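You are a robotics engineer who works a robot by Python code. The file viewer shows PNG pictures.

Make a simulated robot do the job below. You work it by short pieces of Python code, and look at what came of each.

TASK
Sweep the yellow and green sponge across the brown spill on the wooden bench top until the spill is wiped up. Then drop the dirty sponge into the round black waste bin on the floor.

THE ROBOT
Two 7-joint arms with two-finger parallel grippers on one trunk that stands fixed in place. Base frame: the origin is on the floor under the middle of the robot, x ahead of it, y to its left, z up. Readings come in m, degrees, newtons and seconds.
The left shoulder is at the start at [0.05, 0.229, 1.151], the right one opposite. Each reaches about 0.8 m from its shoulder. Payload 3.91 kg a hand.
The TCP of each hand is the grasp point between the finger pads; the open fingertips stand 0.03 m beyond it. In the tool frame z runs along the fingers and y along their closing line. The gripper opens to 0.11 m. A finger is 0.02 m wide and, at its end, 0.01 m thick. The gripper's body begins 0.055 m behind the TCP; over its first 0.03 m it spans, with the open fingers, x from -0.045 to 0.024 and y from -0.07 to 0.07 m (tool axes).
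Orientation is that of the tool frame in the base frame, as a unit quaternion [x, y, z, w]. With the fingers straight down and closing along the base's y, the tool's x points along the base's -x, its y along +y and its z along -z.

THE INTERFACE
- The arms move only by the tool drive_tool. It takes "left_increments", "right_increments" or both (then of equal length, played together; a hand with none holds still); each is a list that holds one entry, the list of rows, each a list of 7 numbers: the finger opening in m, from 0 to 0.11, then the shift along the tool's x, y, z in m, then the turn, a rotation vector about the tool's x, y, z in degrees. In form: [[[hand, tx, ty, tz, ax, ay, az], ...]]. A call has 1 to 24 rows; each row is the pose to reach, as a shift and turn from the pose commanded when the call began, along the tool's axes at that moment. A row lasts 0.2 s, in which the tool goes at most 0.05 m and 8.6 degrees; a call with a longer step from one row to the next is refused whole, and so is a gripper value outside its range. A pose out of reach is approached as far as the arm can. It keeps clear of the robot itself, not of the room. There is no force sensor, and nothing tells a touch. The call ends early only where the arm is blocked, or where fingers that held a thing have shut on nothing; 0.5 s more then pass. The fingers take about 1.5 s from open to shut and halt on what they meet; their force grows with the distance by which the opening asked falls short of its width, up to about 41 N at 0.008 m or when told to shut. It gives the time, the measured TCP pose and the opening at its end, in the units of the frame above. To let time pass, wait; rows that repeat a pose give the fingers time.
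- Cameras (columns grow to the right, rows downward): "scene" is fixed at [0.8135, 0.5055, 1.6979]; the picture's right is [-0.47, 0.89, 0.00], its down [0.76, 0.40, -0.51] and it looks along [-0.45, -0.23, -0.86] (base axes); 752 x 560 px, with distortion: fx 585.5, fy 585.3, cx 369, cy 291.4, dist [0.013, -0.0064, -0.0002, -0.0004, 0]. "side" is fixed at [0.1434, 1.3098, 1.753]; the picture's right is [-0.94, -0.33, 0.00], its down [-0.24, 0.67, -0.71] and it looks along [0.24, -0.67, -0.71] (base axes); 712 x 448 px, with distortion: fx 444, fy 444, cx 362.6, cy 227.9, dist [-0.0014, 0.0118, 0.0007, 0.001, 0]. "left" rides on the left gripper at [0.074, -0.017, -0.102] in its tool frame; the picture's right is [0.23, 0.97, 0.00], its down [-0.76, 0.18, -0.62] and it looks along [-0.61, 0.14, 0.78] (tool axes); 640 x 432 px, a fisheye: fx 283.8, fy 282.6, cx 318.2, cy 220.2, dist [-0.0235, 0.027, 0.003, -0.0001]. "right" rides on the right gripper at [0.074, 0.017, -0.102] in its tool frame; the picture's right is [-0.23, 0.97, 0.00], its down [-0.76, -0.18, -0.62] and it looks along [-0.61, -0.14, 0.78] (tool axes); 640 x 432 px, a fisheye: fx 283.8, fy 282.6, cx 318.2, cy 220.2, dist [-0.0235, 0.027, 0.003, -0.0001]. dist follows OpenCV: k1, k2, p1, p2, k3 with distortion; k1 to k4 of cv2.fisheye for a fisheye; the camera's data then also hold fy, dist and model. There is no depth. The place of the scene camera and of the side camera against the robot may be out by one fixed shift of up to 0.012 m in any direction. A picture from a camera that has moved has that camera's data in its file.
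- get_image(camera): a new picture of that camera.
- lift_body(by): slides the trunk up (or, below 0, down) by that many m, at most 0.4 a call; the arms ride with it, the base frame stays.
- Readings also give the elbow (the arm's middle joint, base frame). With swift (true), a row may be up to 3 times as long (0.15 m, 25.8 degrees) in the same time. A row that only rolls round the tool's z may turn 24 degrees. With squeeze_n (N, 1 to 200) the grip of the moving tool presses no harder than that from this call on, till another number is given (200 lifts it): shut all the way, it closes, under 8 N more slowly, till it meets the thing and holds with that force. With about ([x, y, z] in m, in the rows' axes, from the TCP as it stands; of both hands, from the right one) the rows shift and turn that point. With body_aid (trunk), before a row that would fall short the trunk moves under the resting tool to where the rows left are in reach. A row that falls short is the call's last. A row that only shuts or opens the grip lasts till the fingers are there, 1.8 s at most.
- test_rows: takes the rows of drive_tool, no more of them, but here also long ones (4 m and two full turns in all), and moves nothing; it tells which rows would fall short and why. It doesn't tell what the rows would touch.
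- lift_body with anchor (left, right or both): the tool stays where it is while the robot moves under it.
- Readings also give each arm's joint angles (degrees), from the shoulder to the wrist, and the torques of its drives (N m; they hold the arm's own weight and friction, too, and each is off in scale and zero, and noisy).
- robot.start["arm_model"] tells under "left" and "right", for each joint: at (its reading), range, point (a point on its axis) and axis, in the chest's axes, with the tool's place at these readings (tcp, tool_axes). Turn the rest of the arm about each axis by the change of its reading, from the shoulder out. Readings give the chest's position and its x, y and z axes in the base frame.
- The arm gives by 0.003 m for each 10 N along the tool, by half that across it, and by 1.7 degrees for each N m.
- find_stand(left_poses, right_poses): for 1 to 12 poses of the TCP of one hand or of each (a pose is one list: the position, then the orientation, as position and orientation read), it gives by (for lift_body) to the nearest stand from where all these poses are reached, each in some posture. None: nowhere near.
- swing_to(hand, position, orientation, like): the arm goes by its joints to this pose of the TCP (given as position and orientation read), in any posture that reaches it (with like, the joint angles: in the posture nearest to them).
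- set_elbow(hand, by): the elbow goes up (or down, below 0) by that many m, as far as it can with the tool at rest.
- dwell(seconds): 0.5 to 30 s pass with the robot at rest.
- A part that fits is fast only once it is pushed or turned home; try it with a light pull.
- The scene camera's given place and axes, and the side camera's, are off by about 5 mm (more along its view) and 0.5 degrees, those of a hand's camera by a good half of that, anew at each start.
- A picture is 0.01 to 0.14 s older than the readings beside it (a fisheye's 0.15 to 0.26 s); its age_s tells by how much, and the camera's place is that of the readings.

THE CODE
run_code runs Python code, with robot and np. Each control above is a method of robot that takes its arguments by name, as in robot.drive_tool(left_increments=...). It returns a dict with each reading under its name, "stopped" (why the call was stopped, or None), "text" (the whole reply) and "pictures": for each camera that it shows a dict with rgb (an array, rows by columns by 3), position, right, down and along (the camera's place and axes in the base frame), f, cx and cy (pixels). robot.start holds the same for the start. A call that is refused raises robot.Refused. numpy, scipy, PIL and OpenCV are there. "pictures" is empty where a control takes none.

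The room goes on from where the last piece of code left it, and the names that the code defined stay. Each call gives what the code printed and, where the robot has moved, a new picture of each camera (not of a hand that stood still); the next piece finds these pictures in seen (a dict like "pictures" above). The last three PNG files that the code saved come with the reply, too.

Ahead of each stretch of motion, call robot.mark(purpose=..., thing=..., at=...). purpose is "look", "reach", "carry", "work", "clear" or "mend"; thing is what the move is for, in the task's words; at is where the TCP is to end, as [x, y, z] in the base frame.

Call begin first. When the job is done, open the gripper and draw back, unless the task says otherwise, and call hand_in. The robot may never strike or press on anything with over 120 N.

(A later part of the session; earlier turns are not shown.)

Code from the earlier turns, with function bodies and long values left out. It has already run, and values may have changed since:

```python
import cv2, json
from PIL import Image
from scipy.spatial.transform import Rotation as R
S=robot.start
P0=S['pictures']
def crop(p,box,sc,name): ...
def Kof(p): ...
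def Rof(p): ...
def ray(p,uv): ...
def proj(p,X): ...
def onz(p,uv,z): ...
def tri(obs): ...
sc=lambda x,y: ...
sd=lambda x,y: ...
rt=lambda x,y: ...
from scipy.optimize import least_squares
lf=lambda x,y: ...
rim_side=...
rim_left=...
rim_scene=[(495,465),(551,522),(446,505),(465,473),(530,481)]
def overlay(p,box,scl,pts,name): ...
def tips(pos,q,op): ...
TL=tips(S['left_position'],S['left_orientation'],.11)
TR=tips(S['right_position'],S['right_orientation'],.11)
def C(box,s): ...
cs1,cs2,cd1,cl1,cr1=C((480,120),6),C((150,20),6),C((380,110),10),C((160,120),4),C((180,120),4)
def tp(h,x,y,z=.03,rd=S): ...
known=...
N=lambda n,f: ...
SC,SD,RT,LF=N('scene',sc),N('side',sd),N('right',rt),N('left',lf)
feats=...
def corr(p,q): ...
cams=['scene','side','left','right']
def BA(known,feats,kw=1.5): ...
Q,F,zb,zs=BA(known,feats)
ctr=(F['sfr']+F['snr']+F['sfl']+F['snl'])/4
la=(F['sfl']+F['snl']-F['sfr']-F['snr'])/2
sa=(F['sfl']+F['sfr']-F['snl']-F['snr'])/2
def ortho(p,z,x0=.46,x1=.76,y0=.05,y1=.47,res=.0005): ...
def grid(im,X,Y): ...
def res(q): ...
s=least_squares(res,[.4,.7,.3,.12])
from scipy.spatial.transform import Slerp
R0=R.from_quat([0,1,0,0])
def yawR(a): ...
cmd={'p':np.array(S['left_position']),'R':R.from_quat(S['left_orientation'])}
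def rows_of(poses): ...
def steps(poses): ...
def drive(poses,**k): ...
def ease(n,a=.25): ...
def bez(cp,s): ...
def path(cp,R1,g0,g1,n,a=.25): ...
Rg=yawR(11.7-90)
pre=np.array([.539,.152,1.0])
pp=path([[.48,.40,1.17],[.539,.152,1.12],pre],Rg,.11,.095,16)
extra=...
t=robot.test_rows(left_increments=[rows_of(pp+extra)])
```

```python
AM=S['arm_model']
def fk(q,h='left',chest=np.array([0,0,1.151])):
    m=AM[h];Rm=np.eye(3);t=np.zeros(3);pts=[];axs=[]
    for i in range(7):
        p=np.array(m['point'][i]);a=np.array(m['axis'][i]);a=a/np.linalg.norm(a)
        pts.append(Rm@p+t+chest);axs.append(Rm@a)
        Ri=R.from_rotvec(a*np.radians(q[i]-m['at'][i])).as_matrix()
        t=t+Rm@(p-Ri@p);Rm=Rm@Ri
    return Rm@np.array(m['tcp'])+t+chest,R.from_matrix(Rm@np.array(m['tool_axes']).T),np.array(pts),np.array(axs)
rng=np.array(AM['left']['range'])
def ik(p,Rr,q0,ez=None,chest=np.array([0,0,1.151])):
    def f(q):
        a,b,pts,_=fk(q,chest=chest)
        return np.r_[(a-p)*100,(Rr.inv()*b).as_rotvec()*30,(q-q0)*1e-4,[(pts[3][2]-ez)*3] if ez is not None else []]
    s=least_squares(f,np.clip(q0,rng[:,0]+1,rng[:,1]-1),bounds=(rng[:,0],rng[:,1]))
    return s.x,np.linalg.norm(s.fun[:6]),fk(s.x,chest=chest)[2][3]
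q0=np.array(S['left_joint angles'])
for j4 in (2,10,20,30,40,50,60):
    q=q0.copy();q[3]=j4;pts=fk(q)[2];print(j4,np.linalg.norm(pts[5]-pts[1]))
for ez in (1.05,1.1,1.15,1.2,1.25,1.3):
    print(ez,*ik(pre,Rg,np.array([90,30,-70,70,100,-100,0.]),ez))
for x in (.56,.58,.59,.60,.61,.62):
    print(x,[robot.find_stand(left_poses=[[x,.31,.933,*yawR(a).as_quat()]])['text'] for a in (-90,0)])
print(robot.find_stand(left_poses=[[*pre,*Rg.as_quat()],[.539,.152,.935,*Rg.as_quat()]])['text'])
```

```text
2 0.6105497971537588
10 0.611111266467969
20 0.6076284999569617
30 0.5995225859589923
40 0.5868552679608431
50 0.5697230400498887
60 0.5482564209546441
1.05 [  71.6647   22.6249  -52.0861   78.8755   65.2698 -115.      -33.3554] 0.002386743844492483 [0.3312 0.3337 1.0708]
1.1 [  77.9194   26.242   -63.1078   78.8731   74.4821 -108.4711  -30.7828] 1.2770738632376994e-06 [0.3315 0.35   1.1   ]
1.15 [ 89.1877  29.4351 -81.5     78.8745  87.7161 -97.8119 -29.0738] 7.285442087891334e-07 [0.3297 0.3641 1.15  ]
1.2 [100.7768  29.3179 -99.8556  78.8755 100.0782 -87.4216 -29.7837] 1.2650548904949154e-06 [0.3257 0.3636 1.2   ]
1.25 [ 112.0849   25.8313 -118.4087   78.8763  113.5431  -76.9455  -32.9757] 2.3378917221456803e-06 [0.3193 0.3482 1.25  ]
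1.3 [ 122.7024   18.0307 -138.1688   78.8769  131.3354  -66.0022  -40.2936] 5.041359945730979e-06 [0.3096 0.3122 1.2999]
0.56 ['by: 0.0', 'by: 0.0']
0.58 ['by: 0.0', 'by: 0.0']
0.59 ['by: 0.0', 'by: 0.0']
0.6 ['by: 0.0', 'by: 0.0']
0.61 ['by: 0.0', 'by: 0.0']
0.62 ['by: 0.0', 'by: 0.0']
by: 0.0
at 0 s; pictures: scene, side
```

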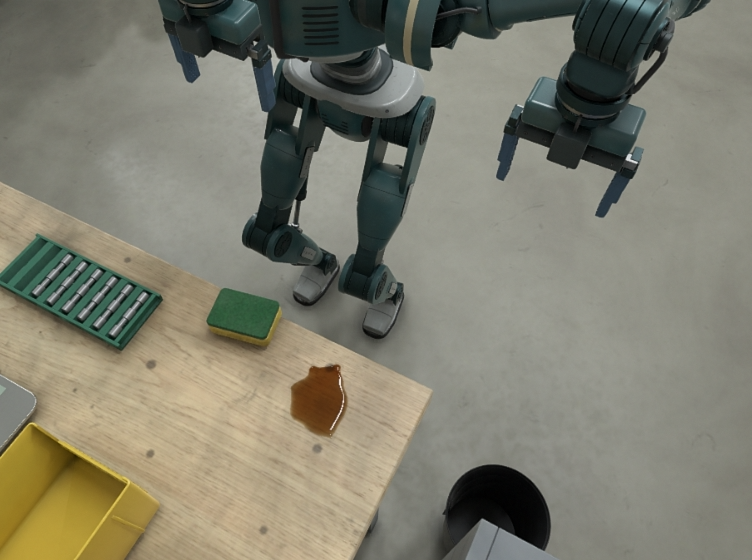

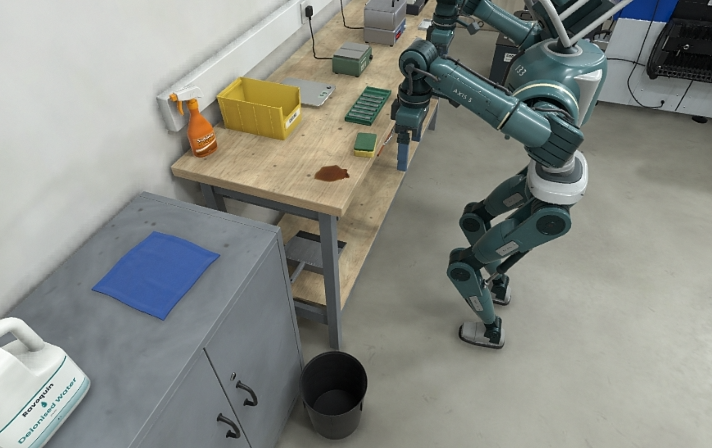

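```python
for ez in (1.15,1.2):
    q1=ik(pre,Rg,np.array([90,30,-70,70,100,-100,0.]),ez)[0]
    for s in np.linspace(0,1,11):
        a,b,pts,_=fk(q0+(q1-q0)*s);print(round(s,1),a,b.apply([0,0,1]),pts[3],pts[5])
```

```text
0.0 [0.3195 0.4889 1.1872] [ 0.0015  0.001  -1.    ] [0.0386 0.5146 1.2726] [0.3193 0.4887 1.3772]
0.1 [0.3259 0.5061 1.144 ] [ 0.0202 -0.1184 -0.9928] [0.0403 0.5298 1.228 ] [0.3221 0.5286 1.3327]
0.2 [0.3418 0.5062 1.0987] [ 0.0249 -0.2248 -0.9741] [0.0534 0.5378 1.1848] [0.3371 0.549  1.2837]
0.3 [0.3662 0.4897 1.0563] [ 0.0133 -0.3112 -0.9503] [0.0772 0.5384 1.1463] [0.3637 0.5488 1.2369]
0.4 [0.3963 0.4581 1.0212] [-0.0133 -0.3707 -0.9286] [0.1098 0.5317 1.1153] [0.3989 0.5286 1.1977]
0.5 [0.4288 0.4145 0.9958] [-0.0495 -0.3977 -0.9162] [0.1486 0.518  1.0941] [0.4382 0.4901 1.1699]
0.6 [0.46   0.3626 0.9808] [-0.0861 -0.3881 -0.9176] [0.1908 0.4976 1.0839] [0.4763 0.4363 1.1552]
0.7 [0.4872 0.3066 0.9755] [-0.1112 -0.3403 -0.9337] [0.233  0.4713 1.0853] [0.5083 0.3712 1.1529]
0.8 [0.5091 0.2506 0.978 ] [-0.1118 -0.2558 -0.9602] [0.272  0.4396 1.0978] [0.5304 0.2992 1.1604]
0.9 [0.5259 0.1982 0.9866] [-0.077  -0.1396 -0.9872] [0.3051 0.4036 1.12  ] [0.5405 0.2247 1.1741]
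1.0 [0.539 0.152 1.   ] [-0.  0. -1.] [0.3297 0.3641 1.15  ] [0.539 0.152 1.19 ]
0.0 [0.3195 0.4889 1.1872] [ 0.0015  0.001  -1.    ] [0.0386 0.5146 1.2726] [0.3193 0.4887 1.3772]
0.1 [0.3268 0.5038 1.1408] [ 0.0261 -0.1437 -0.9893] [0.039  0.53   1.2271] [0.3219 0.5311 1.3287]
0.2 [0.3451 0.4993 1.0931] [ 0.0353 -0.2717 -0.9617] [0.0525 0.5379 1.1836] [0.3384 0.551  1.2759]
0.3 [0.3723 0.4764 1.0503] [ 0.0243 -0.3743 -0.927 ] [0.0782 0.5383 1.146 ] [0.3677 0.5475 1.2264]
0.4 [0.4046 0.4376 1.0165] [-0.006  -0.4434 -0.8963] [0.1134 0.5313 1.1177] [0.4058 0.5219 1.1868]
0.5 [0.4375 0.3874 0.9938] [-0.0492 -0.4732 -0.8796] [0.1549 0.5171 1.1011] [0.4468 0.4773 1.1609]
0.6 [0.4669 0.3311 0.9816] [-0.0934 -0.4595 -0.8832] [0.1989 0.4963 1.0977] [0.4846 0.4184 1.1494]
0.7 [0.4907 0.2745 0.9779] [-0.1237 -0.4014 -0.9075] [0.2414 0.4697 1.1074] [0.5142 0.3508 1.1503]
0.8 [0.509  0.2231 0.9804] [-0.125  -0.301  -0.9454] [0.2787 0.4381 1.1292] [0.5327 0.2803 1.16  ]
0.9 [0.5241 0.1814 0.9875] [-0.0854 -0.1641 -0.9827] [0.3076 0.4024 1.1611] [0.5403 0.2125 1.1742]
1.0 [0.539 0.152 1.   ] [ 0.  0. -1.] [0.3257 0.3636 1.2   ] [0.539 0.152 1.19 ]
at 0 s; pictures: none, as the robot has not moved
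```

```python
pre=np.array([.539,.152,1.02])
q1=ik(pre,Rg,np.array([90,30,-70,70,100,-100,0.]),1.19)[0]
robot.mark(purpose='reach',thing='yellow and green sponge',at=[.539,.152,.936])
r=robot.swing_to(hand='left',position=pre.tolist(),orientation=Rg.as_quat().tolist(),like=q1.tolist());print(r['text'])
cmd['p'],cmd['R']=pre.copy(),Rg
r1=r
```

```text
time: 3.4
left_position: [0.5394, 0.152, 1.0215]
left_orientation: [0.631, 0.776, -0.001, 0.0]
left_opening: 0.1099
left_joint angles: [96.1, 29.6, -88.4, 78.3, 94.3, -95.5, -29.4]
left_joint torques: [13.82, 0.06, 5.29, 0.31, 0.1, 0.12, 0.06]
left_elbow: [0.3289, 0.364, 1.1793]
right_position: [0.3487, 0.0529, 1.182]
right_orientation: [0.0, 1.0, 0.0, 0.0]
right_opening: 0.1101
right_joint angles: [112.1, 3.6, -72.8, 87.8, -67.5, 108.2, -88.8]
right_joint torques: [11.5, 2.02, 5.58, -1.66, 0.0, -0.04, 0.04]
right_elbow: [0.334, -0.2311, 1.2726]
trunk travel left (down, up): [-0.371, 0.132]
chest position: [-0.0, 0.001, 1.1506]
chest axes: [[1.0, 0.0, 0.0], [0.0, 1.0, 0.0001], [0.0, -0.0001, 1.0]]
at 3 s; pictures: scene, left, side
```

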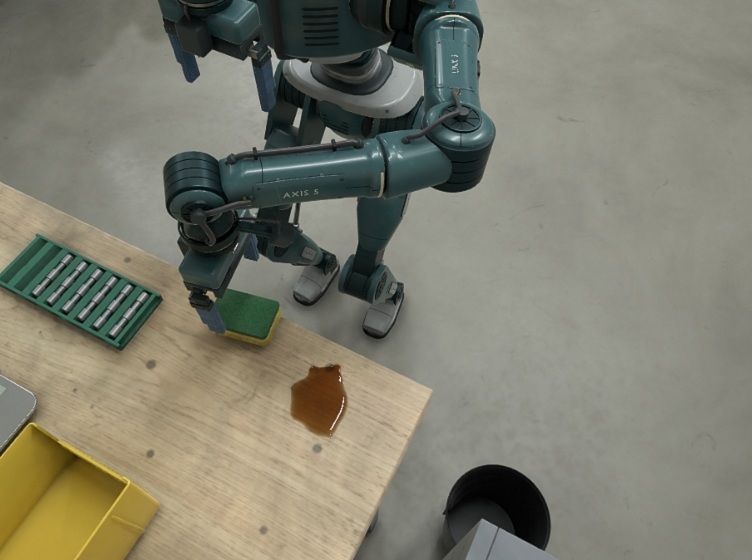

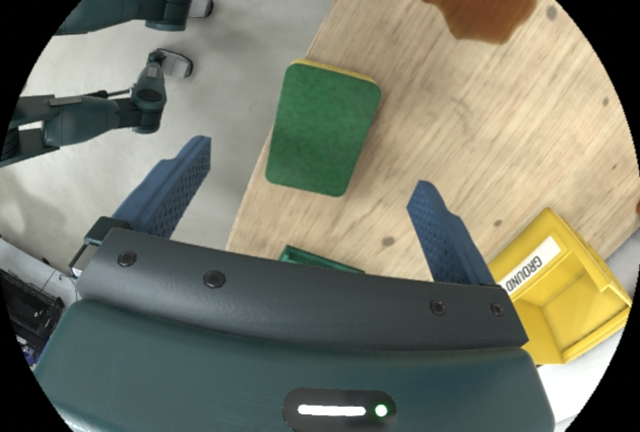

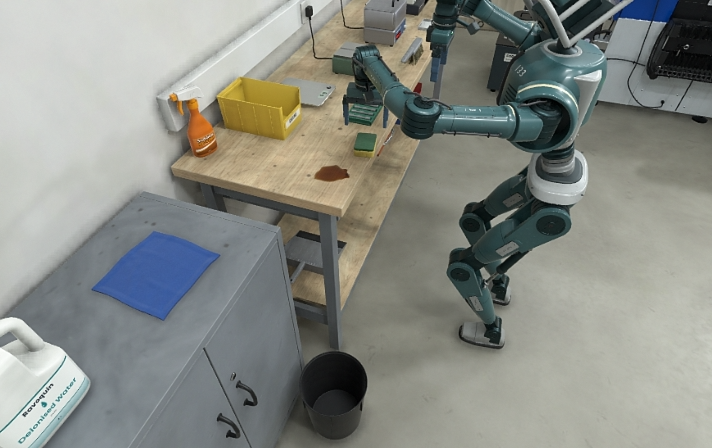

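```python
P1=dict(seen)
pts=[np.r_[F[n],zb if feats[n][0]=='b' else zs] for n in F]
overlay(corr(P1['left'],Q['left']),(250,0,570,260),4,pts,'a.png')
T1=tips(r1['left_position'],r1['left_orientation'],.11)
overlay(corr(P1['scene'],Q['scene']),(180,220,300,350),7,T1,'b.png')
overlay(corr(P1['side'],Q['side']),(330,80,410,170),10,T1,'c.png')
```

```text
at 3 s; pictures: a.png, b.png, c.png
```

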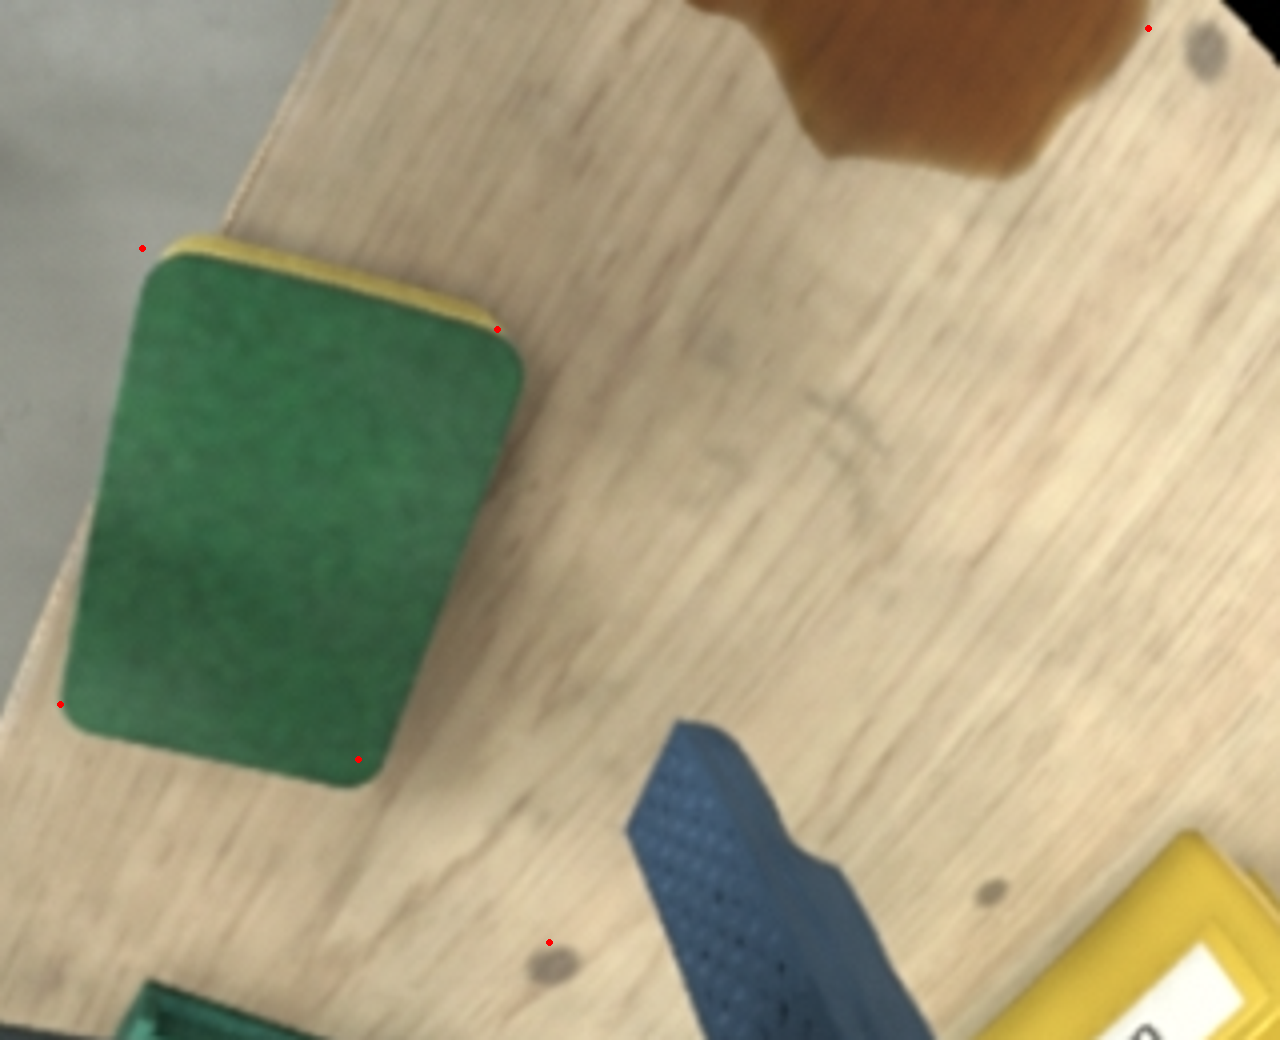

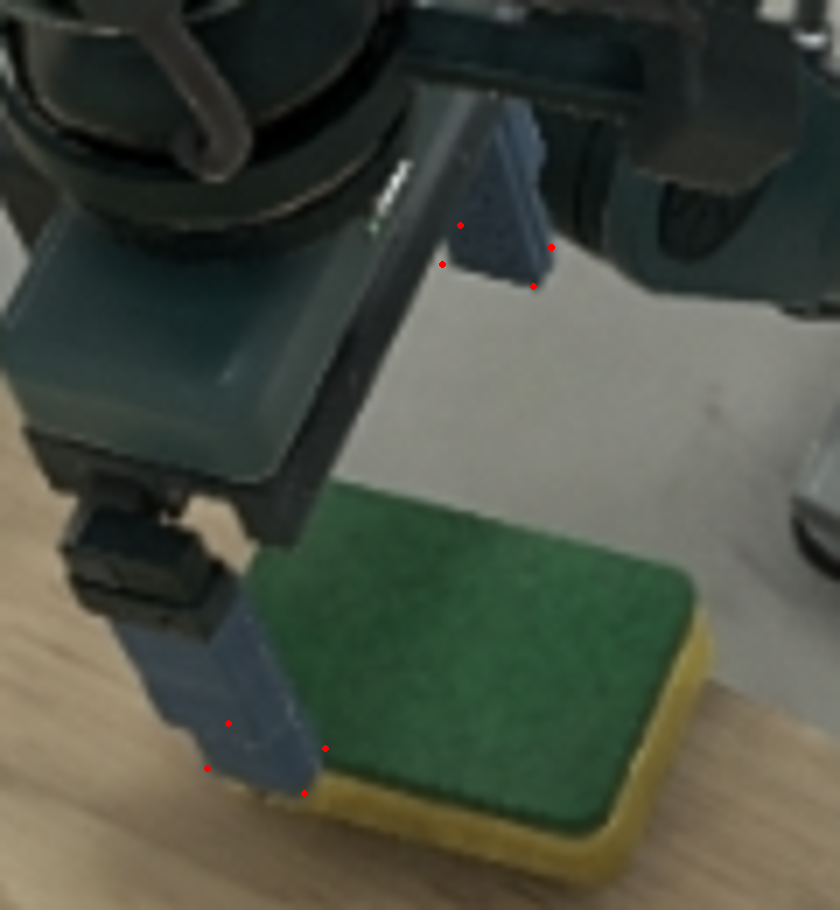

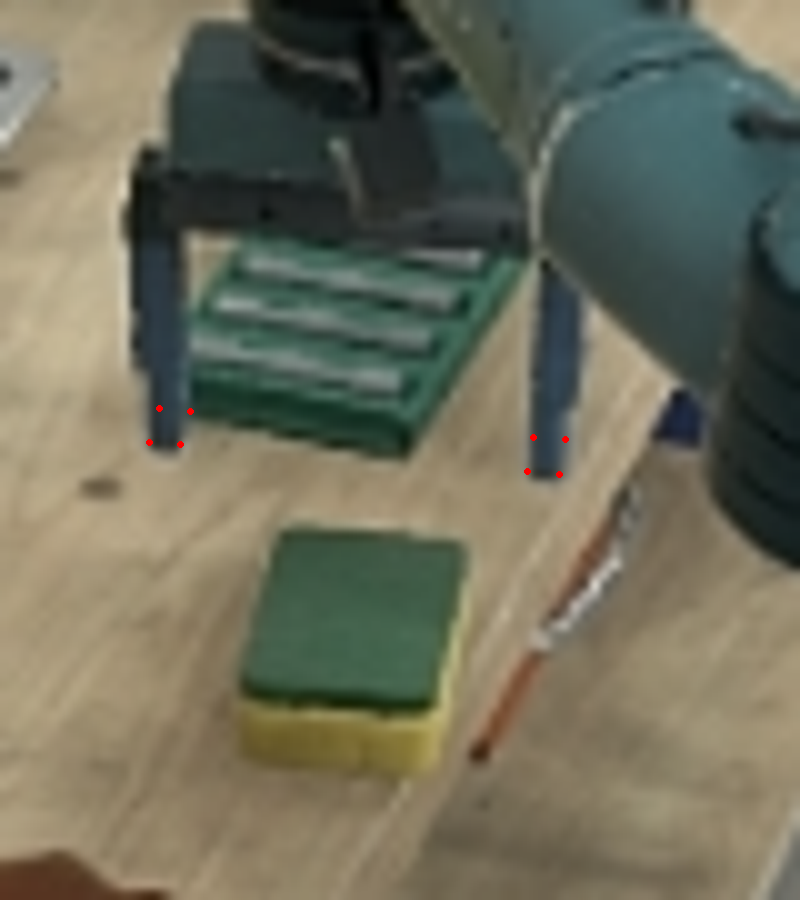

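```python
c=C((250,0),4);L1=lambda x,y:('left',P1['left'],c(x,y))
for n,uv in dict(knot=(1207,51),knot2=(553,965),snl=(158,262),sfl=(514,346),sfr=(372,780),snr=(70,725)).items(): feats[n][1].append(L1(*uv))
c2,c3=C((180,220),7),C((330,80),10)
known2=[k for k in known if k[0] in('scene','side')]+[('scene',P1['scene'],c2(535,291),tp('left',.01,-.055,rd=r1)),('scene',P1['scene'],c2(447,264),tp('left',-.01,-.055,rd=r1)),('scene',P1['scene'],c2(305,797),tp('left',.01,.065,rd=r1)),
('side',P1['side'],c3(164,452),tp('left',.01,.06,rd=r1)),('side',P1['side'],c3(545,480),tp('left',.01,-.06,rd=r1))]
Q,F,zb,zs=BA(known2,feats,kw=1.)
ctr=(F['sfr']+F['snr']+F['sfl']+F['snl'])/4;la=(F['sfl']+F['snl']-F['sfr']-F['snr'])/2;sa=(F['sfl']+F['sfr']-F['snl']-F['snr'])/2
print(ctr,np.linalg.norm(la),np.linalg.norm(sa),np.degrees(np.arctan2(la[1],la[0])),np.degrees(np.arctan2(sa[1],sa[0])))
Rw=yawR(-90)
extra=[([.539,.152,.935],Rg,.095),([.539,.152,.96],Rg,.095),([.52,.31,.96],Rw,.095),([.52,.31,.933],Rw,.095)]+[([x,.32,.933],Rw,.095) for x in (.6,.61,.62,.625,.63,.635,.64,.645,.65)]
print(robot.test_rows(left_increments=[rows_of(extra)])['text'])
Rw=yawR(0)
extra=[([.539,.152,.935],Rg,.095),([.539,.152,.96],Rg,.095),([.57,.22,.96],Rw,.095)]+[([x,y,.933],Rw,.095) for x,y in ((.57,.22),(.57,.39),(.605,.39),(.605,.22))]
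print(robot.test_rows(left_increments=[rows_of(extra)])['text'])
```

```text
cost 34.86752977753137 zb,zs [0.8989 0.9298] [0.0014 0.0016 0.001  0.0009]
{'scene': array([-0.004 ,  0.0053, -0.0013,  0.0017, -0.0061, -0.0044]), 'side': array([-0.0025,  0.0024,  0.0023, -0.0026, -0.0054, -0.0009]), 'left': array([-0.    , -0.0048,  0.008 ,  0.0138, -0.0015,  0.0086]), 'right': array([-0.0004,  0.0032, -0.0018,  0.0032, -0.0017,  0.0008])}
{'corner': array([0.5081, 0.4488]), 'knot': array([0.6597, 0.3431]), 'tip': array([0.5371, 0.312 ]), 'tip2': array([0.6359, 0.3518]), 'knot2': array([0.6622, 0.0655]), 'knot3': array([ 0.5333, -0.0827]), 'sfr': array([0.5778, 0.1139]), 'snr': array([0.519 , 0.1011]), 'sfl': array([0.5586, 0.2015]), 'snl': array([0.5009, 0.1892])}
[0.539  0.1514] 0.08982929049327593 0.059570310075294015 102.00092917777799 12.128625041817294
every row is in reach
every row is in reach
at 3 s; pictures: scene, side
```

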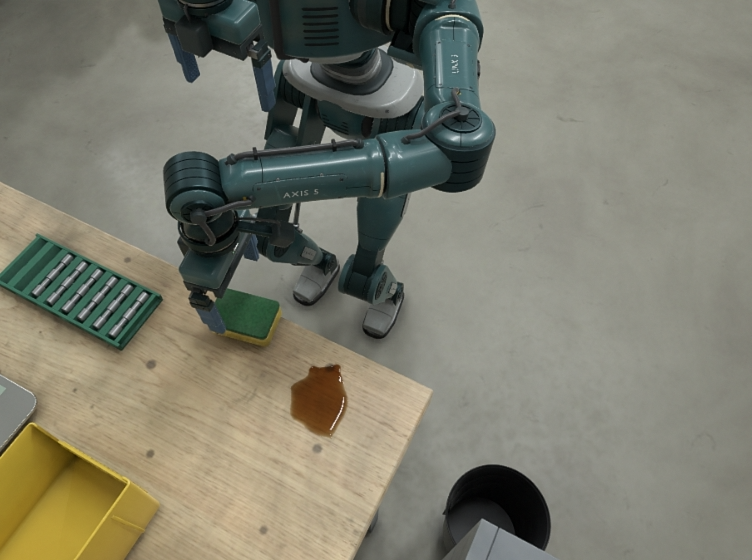

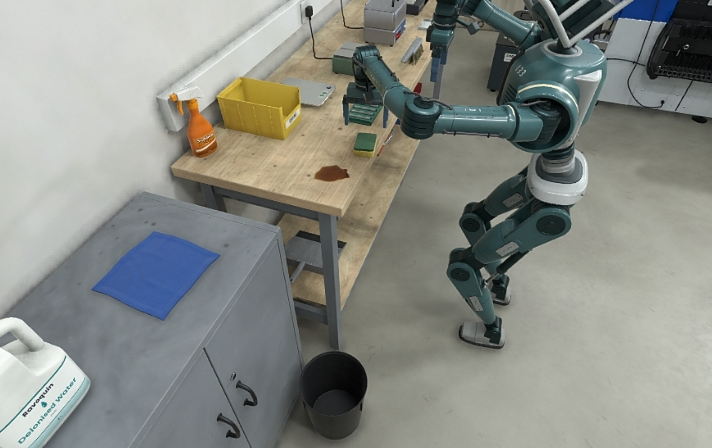

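```python
gp=np.array([.539,.1515,.937])
robot.mark(purpose='reach',thing='yellow and green sponge',at=gp.tolist())
pp=path([gp],Rg,.11,.085,6,a=.4)+[(gp,Rg,0.0)]
r2=drive(pp,squeeze_n=28)
```

```text
time: 7.4
left_position: [0.5392, 0.1496, 0.9384]
left_orientation: [0.632, 0.775, 0.001, 0.0]
left_opening: 0.025
left_joint angles: [88.4, 29.8, -91.8, 79.3, 89.1, -87.1, -28.9]
left_joint torques: [13.64, 0.49, 4.9, 0.68, 0.24, -0.01, 0.09]
left_elbow: [0.3293, 0.3636, 1.144]
right_position: [0.3486, 0.053, 1.1819]
right_orientation: [0.0, 1.0, 0.0, 0.0]
right_opening: 0.1101
right_joint angles: [111.9, 3.7, -72.9, 88.0, -67.6, 108.0, -88.8]
right_joint torques: [11.68, 2.37, 5.9, -1.59, 0.04, -0.04, 0.06]
right_elbow: [0.3379, -0.2288, 1.2735]
left joints allow a turn about the tool's z of: [140.0, -200.0]
trunk travel left (down, up): [-0.371, 0.132]
chest position: [-0.0, 0.0001, 1.1516]
chest axes: [[1.0, 0.0, 0.0001], [0.0, 1.0, 0.0], [-0.0001, 0.0, 1.0]]
at 7 s; pictures: scene, left, side
```

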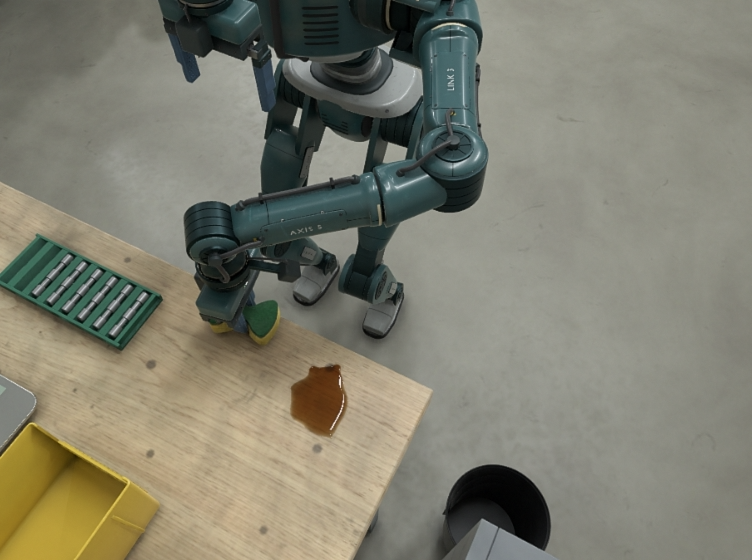

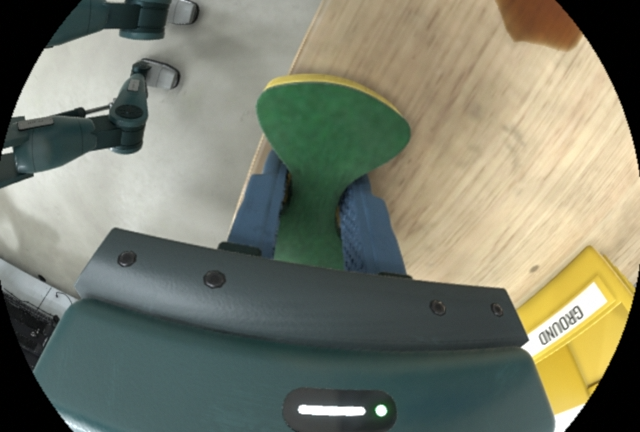

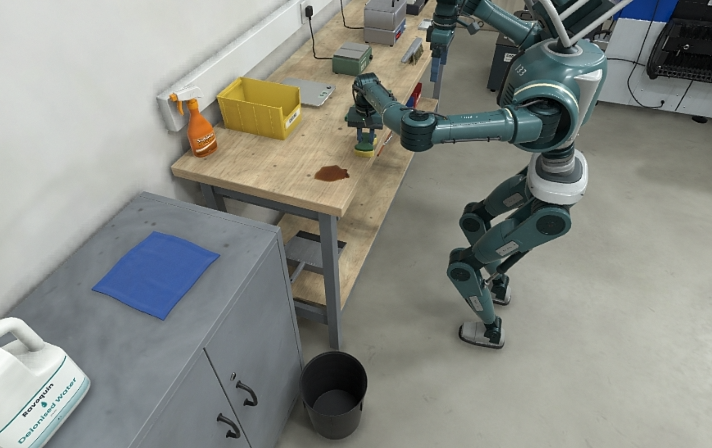

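```python
P2=dict(seen)
crop(P2['scene'],(185,270,295,360),9,'a.png')
crop(P2['side'],(335,110,395,170),14,'b.png')
crop(P2['left'],(220,50,440,290),4,'c.png')
```

```text
at 7 s; pictures: a.png, b.png, c.png
```

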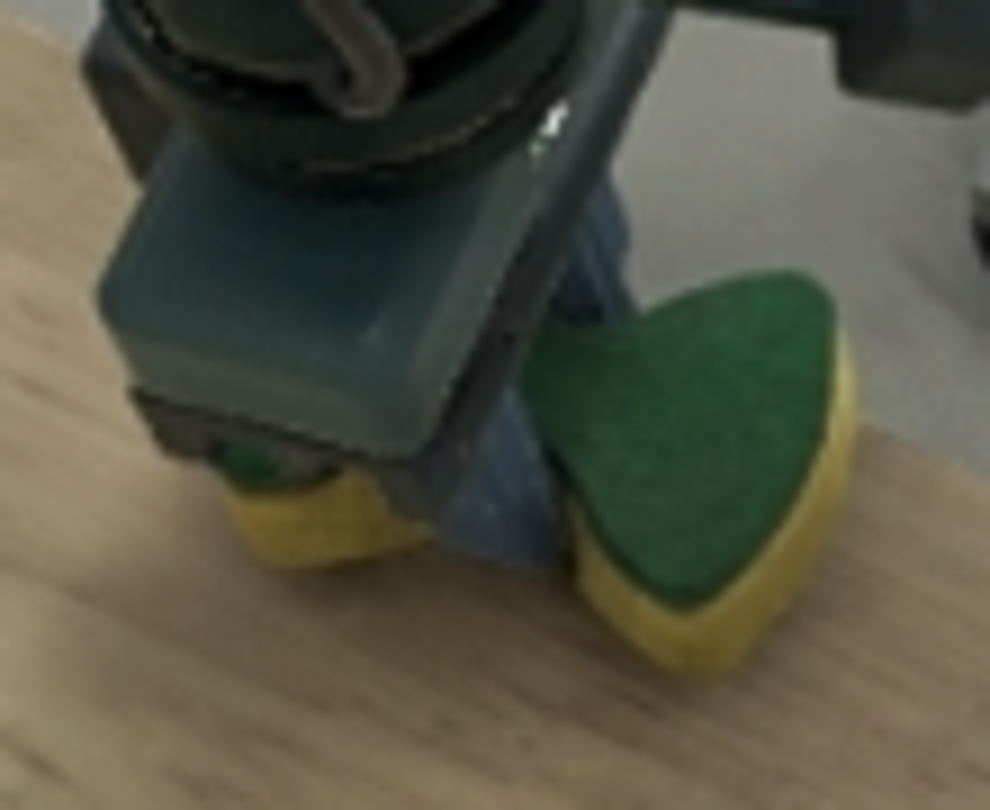

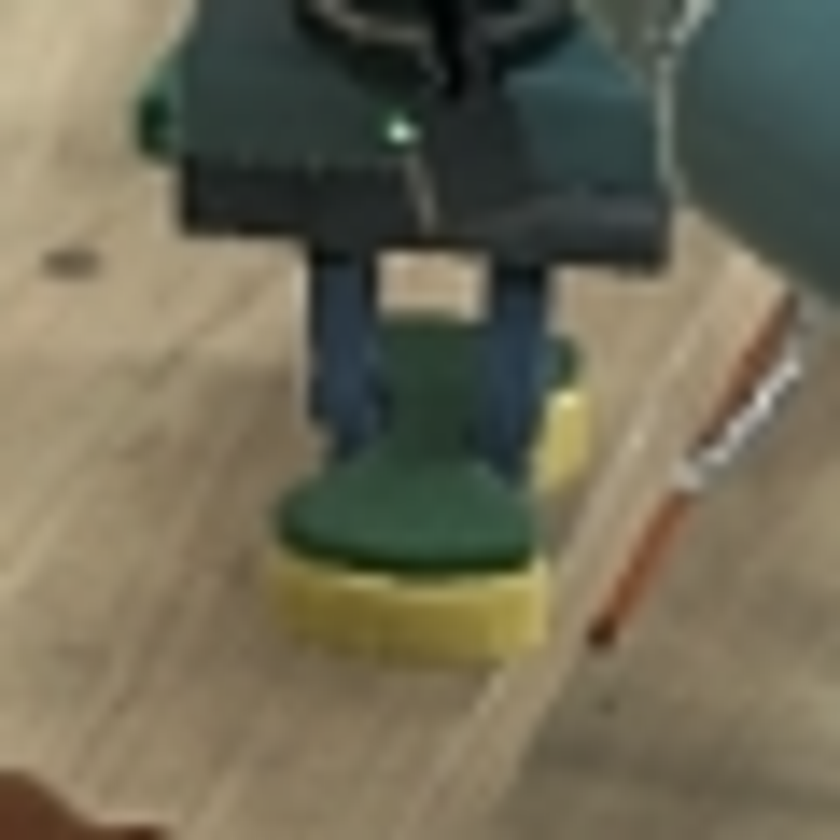

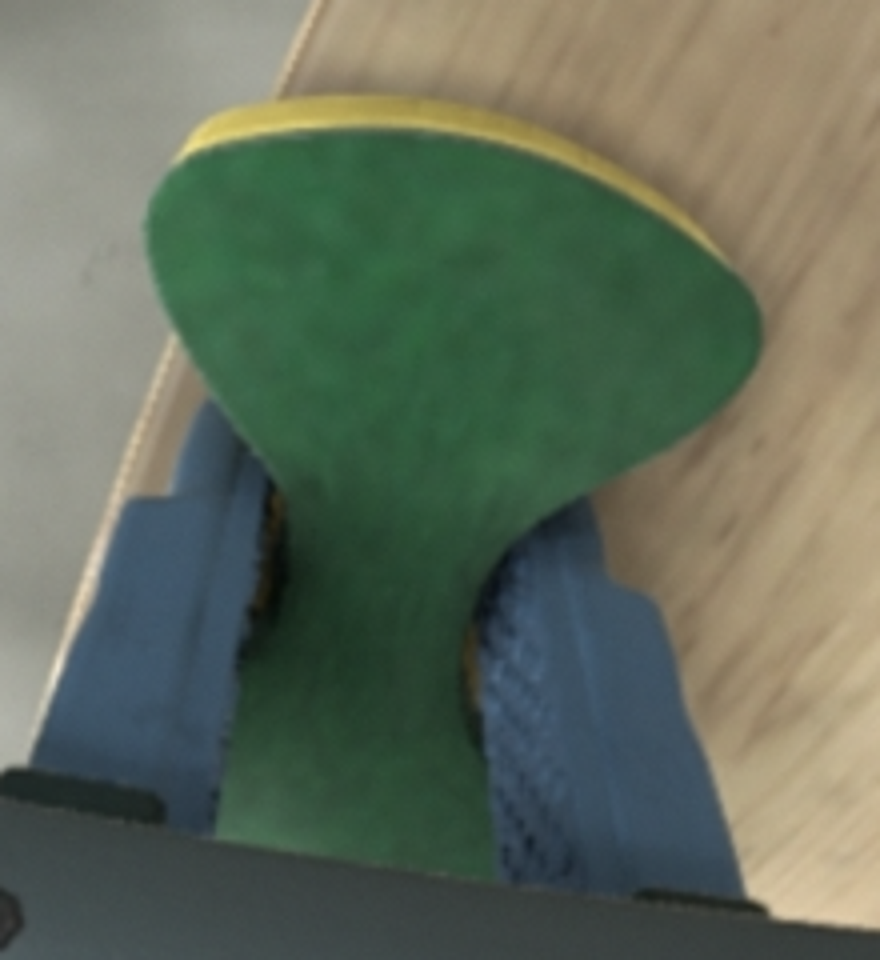

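```python
G=.038
Rw=yawR(-90)
w0=np.array([.530,.300,.9335])
robot.mark(purpose='carry',thing='yellow and green sponge',at=w0.tolist())
pp=path([[.539,.1515,.985],[.525,.30,.985],w0],Rw,G,G,10,a=.4)
print(steps(pp))
r3=drive(pp)
```

```text
(np.float64(0.030288369896966733), np.float64(1.9500000000000008))
time: 9.6
left_position: [0.5288, 0.3016, 0.9353]
left_orientation: [0.706, 0.709, -0.001, 0.001]
left_opening: 0.04
left_joint angles: [88.2, 49.0, -92.0, 82.3, 89.4, -86.5, -56.4]
left_joint torques: [11.04, 0.34, 4.15, 0.1, -0.06, 0.1, 0.06]
left_elbow: [0.2688, 0.4507, 1.1449]
right_position: [0.3483, 0.0529, 1.1821]
right_orientation: [0.0, 1.0, 0.0, 0.0]
right_opening: 0.1101
right_joint angles: [111.9, 3.7, -72.9, 88.0, -67.6, 108.0, -88.8]
right_joint torques: [10.98, 2.35, 5.69, -1.56, 0.02, 0.0, 0.04]
right_elbow: [0.3379, -0.2288, 1.2735]
left joints allow a turn about the tool's z of: [110.0, -230.0]
trunk travel left (down, up): [-0.371, 0.132]
chest position: [-0.0003, -0.0001, 1.1512]
chest axes: [[1.0, 0.0, 0.0004], [0.0, 1.0, 0.0002], [-0.0004, -0.0002, 1.0]]
at 10 s; pictures: scene, left, side
```

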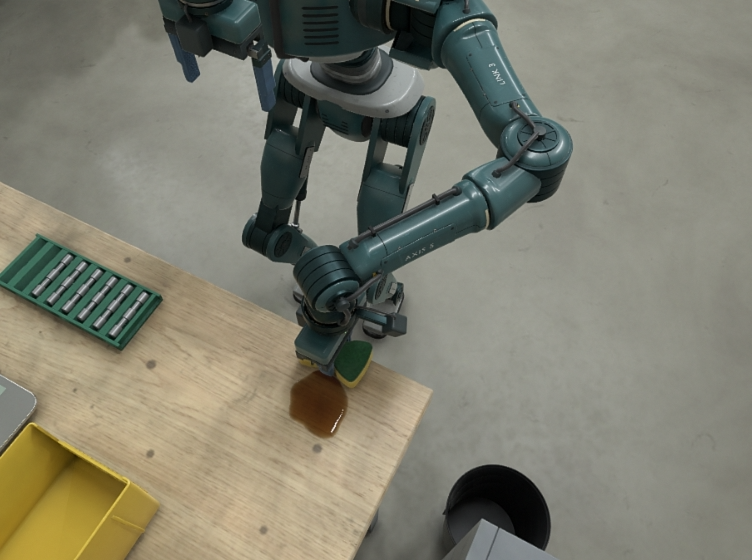

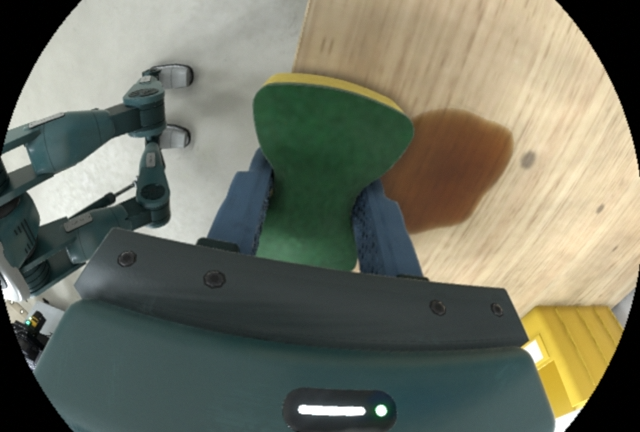

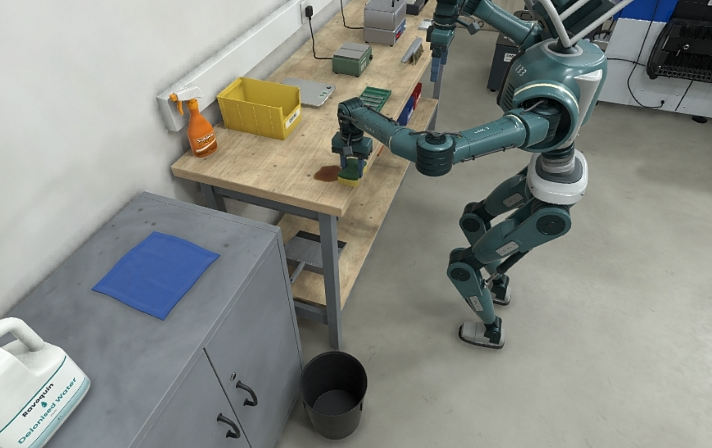

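```python
P3=dict(seen)
def show(P,names=('a.png','b.png')):
    for c,n in zip(('scene','left'),names):
        Image.fromarray(grid(*ortho(corr(P[c],Q[c]),zb,x0=.47,x1=.74,y0=.17,y1=.47,res=.0004))).save(n)
show(P3)
crop(P3['scene'],(275,325,395,450),8,'c.png')
def Jv(r):
    a,b,pts,ax=fk(np.array(r['left_joint angles']));return np.array([np.cross(ax[i],a-pts[i]) for i in range(7)])
print(Jv(r3)[:,2],Jv(r2)[:,2])
```

```text
[0.4793 0.0023 0.3141 0.0026 0.0004 0.0001 0.    ] [ 0.4887 -0.0022  0.311   0.0037 -0.0001  0.0003 -0.    ]
at 10 s; pictures: a.png, b.png, c.png
```

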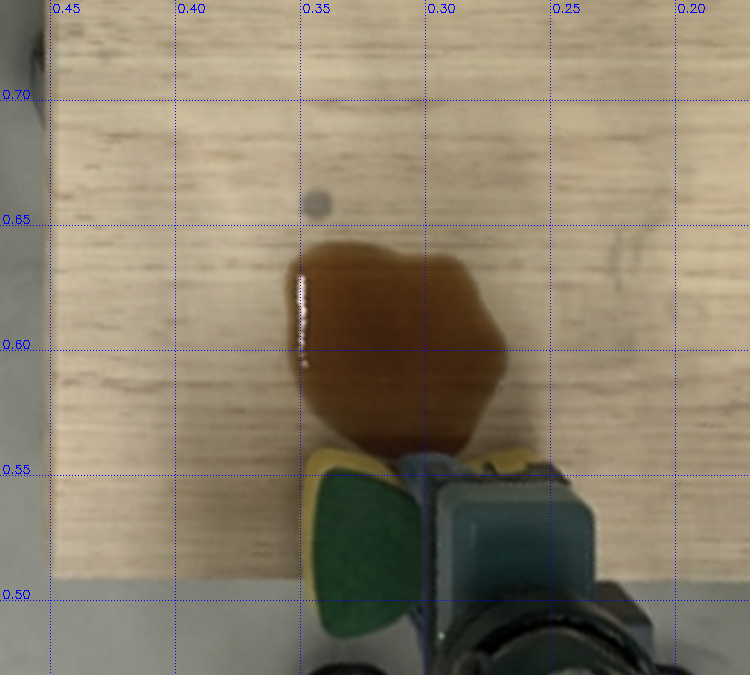

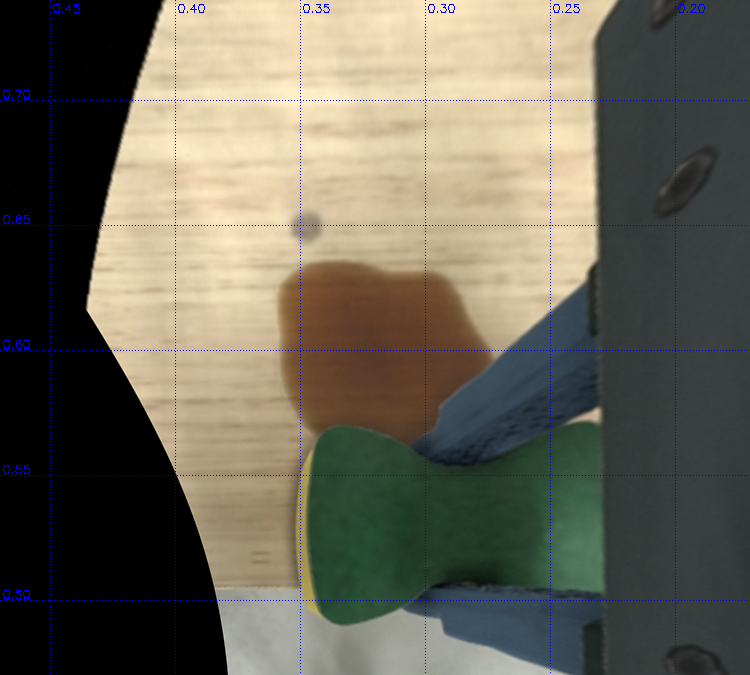

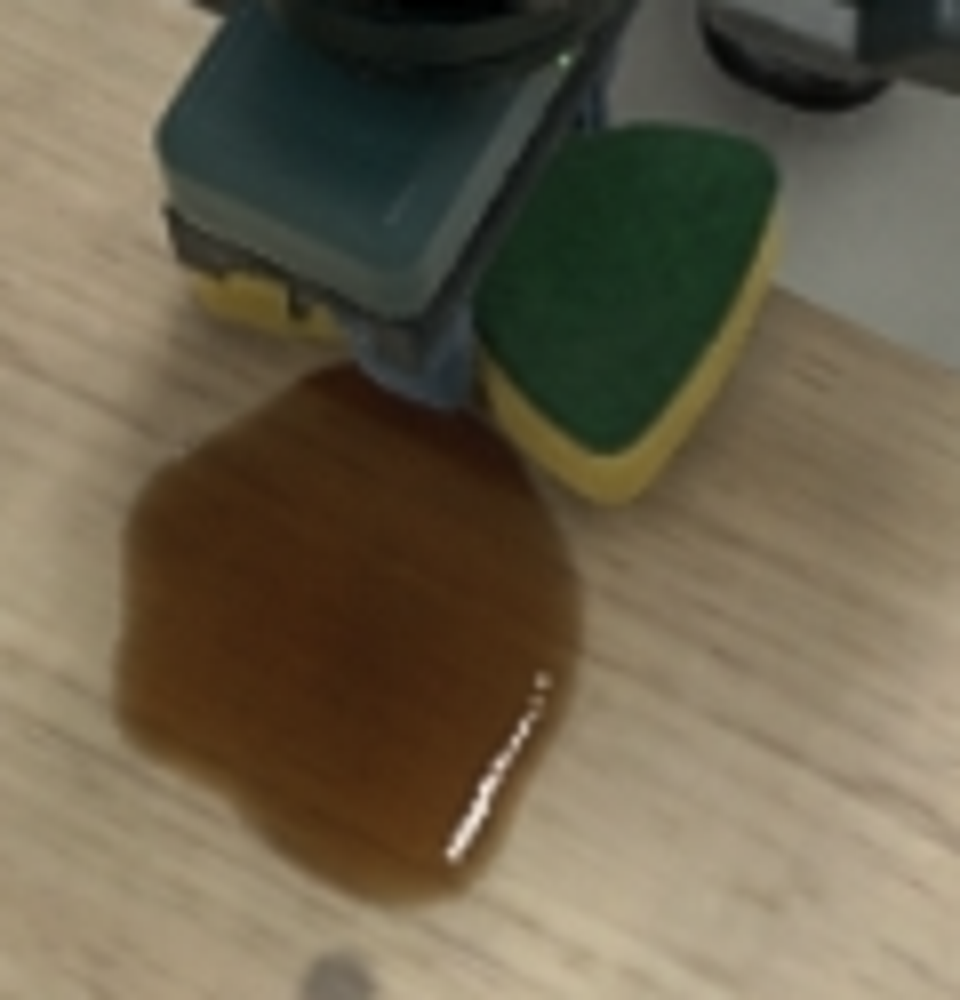

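```python
ZW=.9328
w1=np.array([.635,.313,ZW])
robot.mark(purpose='work',thing='brown spill',at=w1.tolist())
pp=path([[.545,.314,ZW],[.57,.313,ZW],w1],Rw,G,G,18,a=.15)
r4=drive(pp)
```

```text
time: 13.5
left_position: [0.6356, 0.3122, 0.9352]
left_orientation: [0.708, 0.706, 0.0, -0.001]
left_opening: 0.04
left_joint angles: [87.2, 26.0, -89.4, 36.5, 88.9, -87.7, -79.8]
left_joint torques: [13.84, 0.36, 2.44, 0.63, 0.01, 0.74, 0.08]
left_elbow: [0.3332, 0.3486, 1.1377]
right_position: [0.3477, 0.0526, 1.1839]
right_orientation: [0.0, 1.0, 0.0, 0.0]
right_opening: 0.1101
right_joint angles: [111.9, 3.7, -72.8, 88.0, -67.6, 108.0, -88.8]
right_joint torques: [11.45, 2.64, 5.64, -1.71, 0.03, 0.0, 0.07]
right_elbow: [0.3355, -0.2327, 1.2722]
left joints allow a turn about the tool's z of: [90.0, -250.0]
trunk travel left (down, up): [-0.371, 0.132]
chest position: [-0.0005, -0.0001, 1.1511]
chest axes: [[1.0, 0.0, 0.0007], [0.0, 1.0, 0.0003], [-0.0007, -0.0003, 1.0]]
at 14 s; pictures: scene, left, side
```

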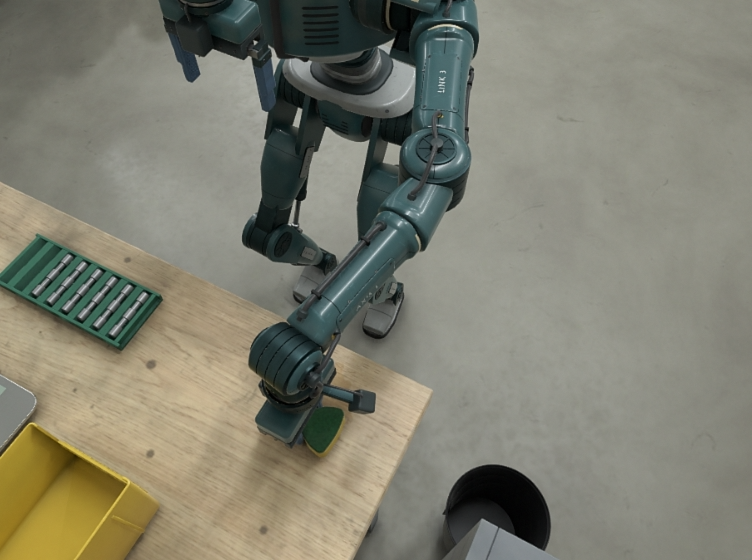

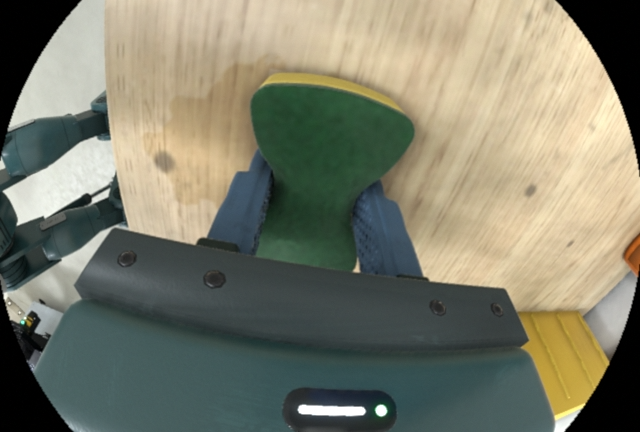

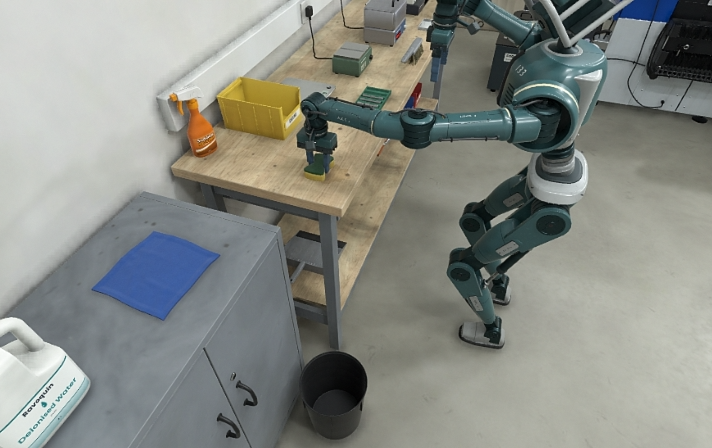

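```python
P4=dict(seen);show(P4,('c.png','c.png'))
w2=np.array([.535,.318,ZW])
robot.mark(purpose='work',thing='brown spill',at=w2.tolist())
pp=path([[.655,.318,ZW],[.645,.332,ZW],[.59,.326,ZW],w2],Rw,G,G,16,a=.15)
print(np.array([p[0] for p in pp]).max(0))
r5=drive(pp)
P5={c:robot.get_image(camera=c)['pictures'][c] for c in ('scene','left')};show(P5)
```

```text
[0.6417 0.3255 0.9328]
time: 16.9
left_position: [0.534, 0.3174, 0.9351]
left_orientation: [0.709, 0.706, 0.003, 0.002]
left_opening: 0.04
left_joint angles: [88.9, 49.6, -92.8, 80.1, 89.6, -86.1, -59.6]
left_joint torques: [10.45, 0.23, 4.2, 0.72, 0.51, -0.34, 0.05]
left_elbow: [0.2622, 0.4521, 1.1434]
right_position: [0.3477, 0.0533, 1.1831]
right_orientation: [0.0, 1.0, 0.0, 0.0]
right_opening: 0.1101
right_joint angles: [112.1, 3.6, -72.7, 87.8, -67.5, 108.2, -88.8]
right_joint torques: [11.18, 2.26, 5.76, -1.67, -0.06, -0.06, 0.05]
right_elbow: [0.3355, -0.2327, 1.2722]
left joints allow a turn about the tool's z of: [110.0, -230.0]
trunk travel left (down, up): [-0.371, 0.132]
chest position: [0.0001, 0.0, 1.1515]
chest axes: [[1.0, 0.0, 0.0001], [0.0, 1.0, 0.0001], [-0.0001, -0.0001, 1.0]]
at 17 s; pictures: scene, left, side, c.png, a.png, b.png
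```

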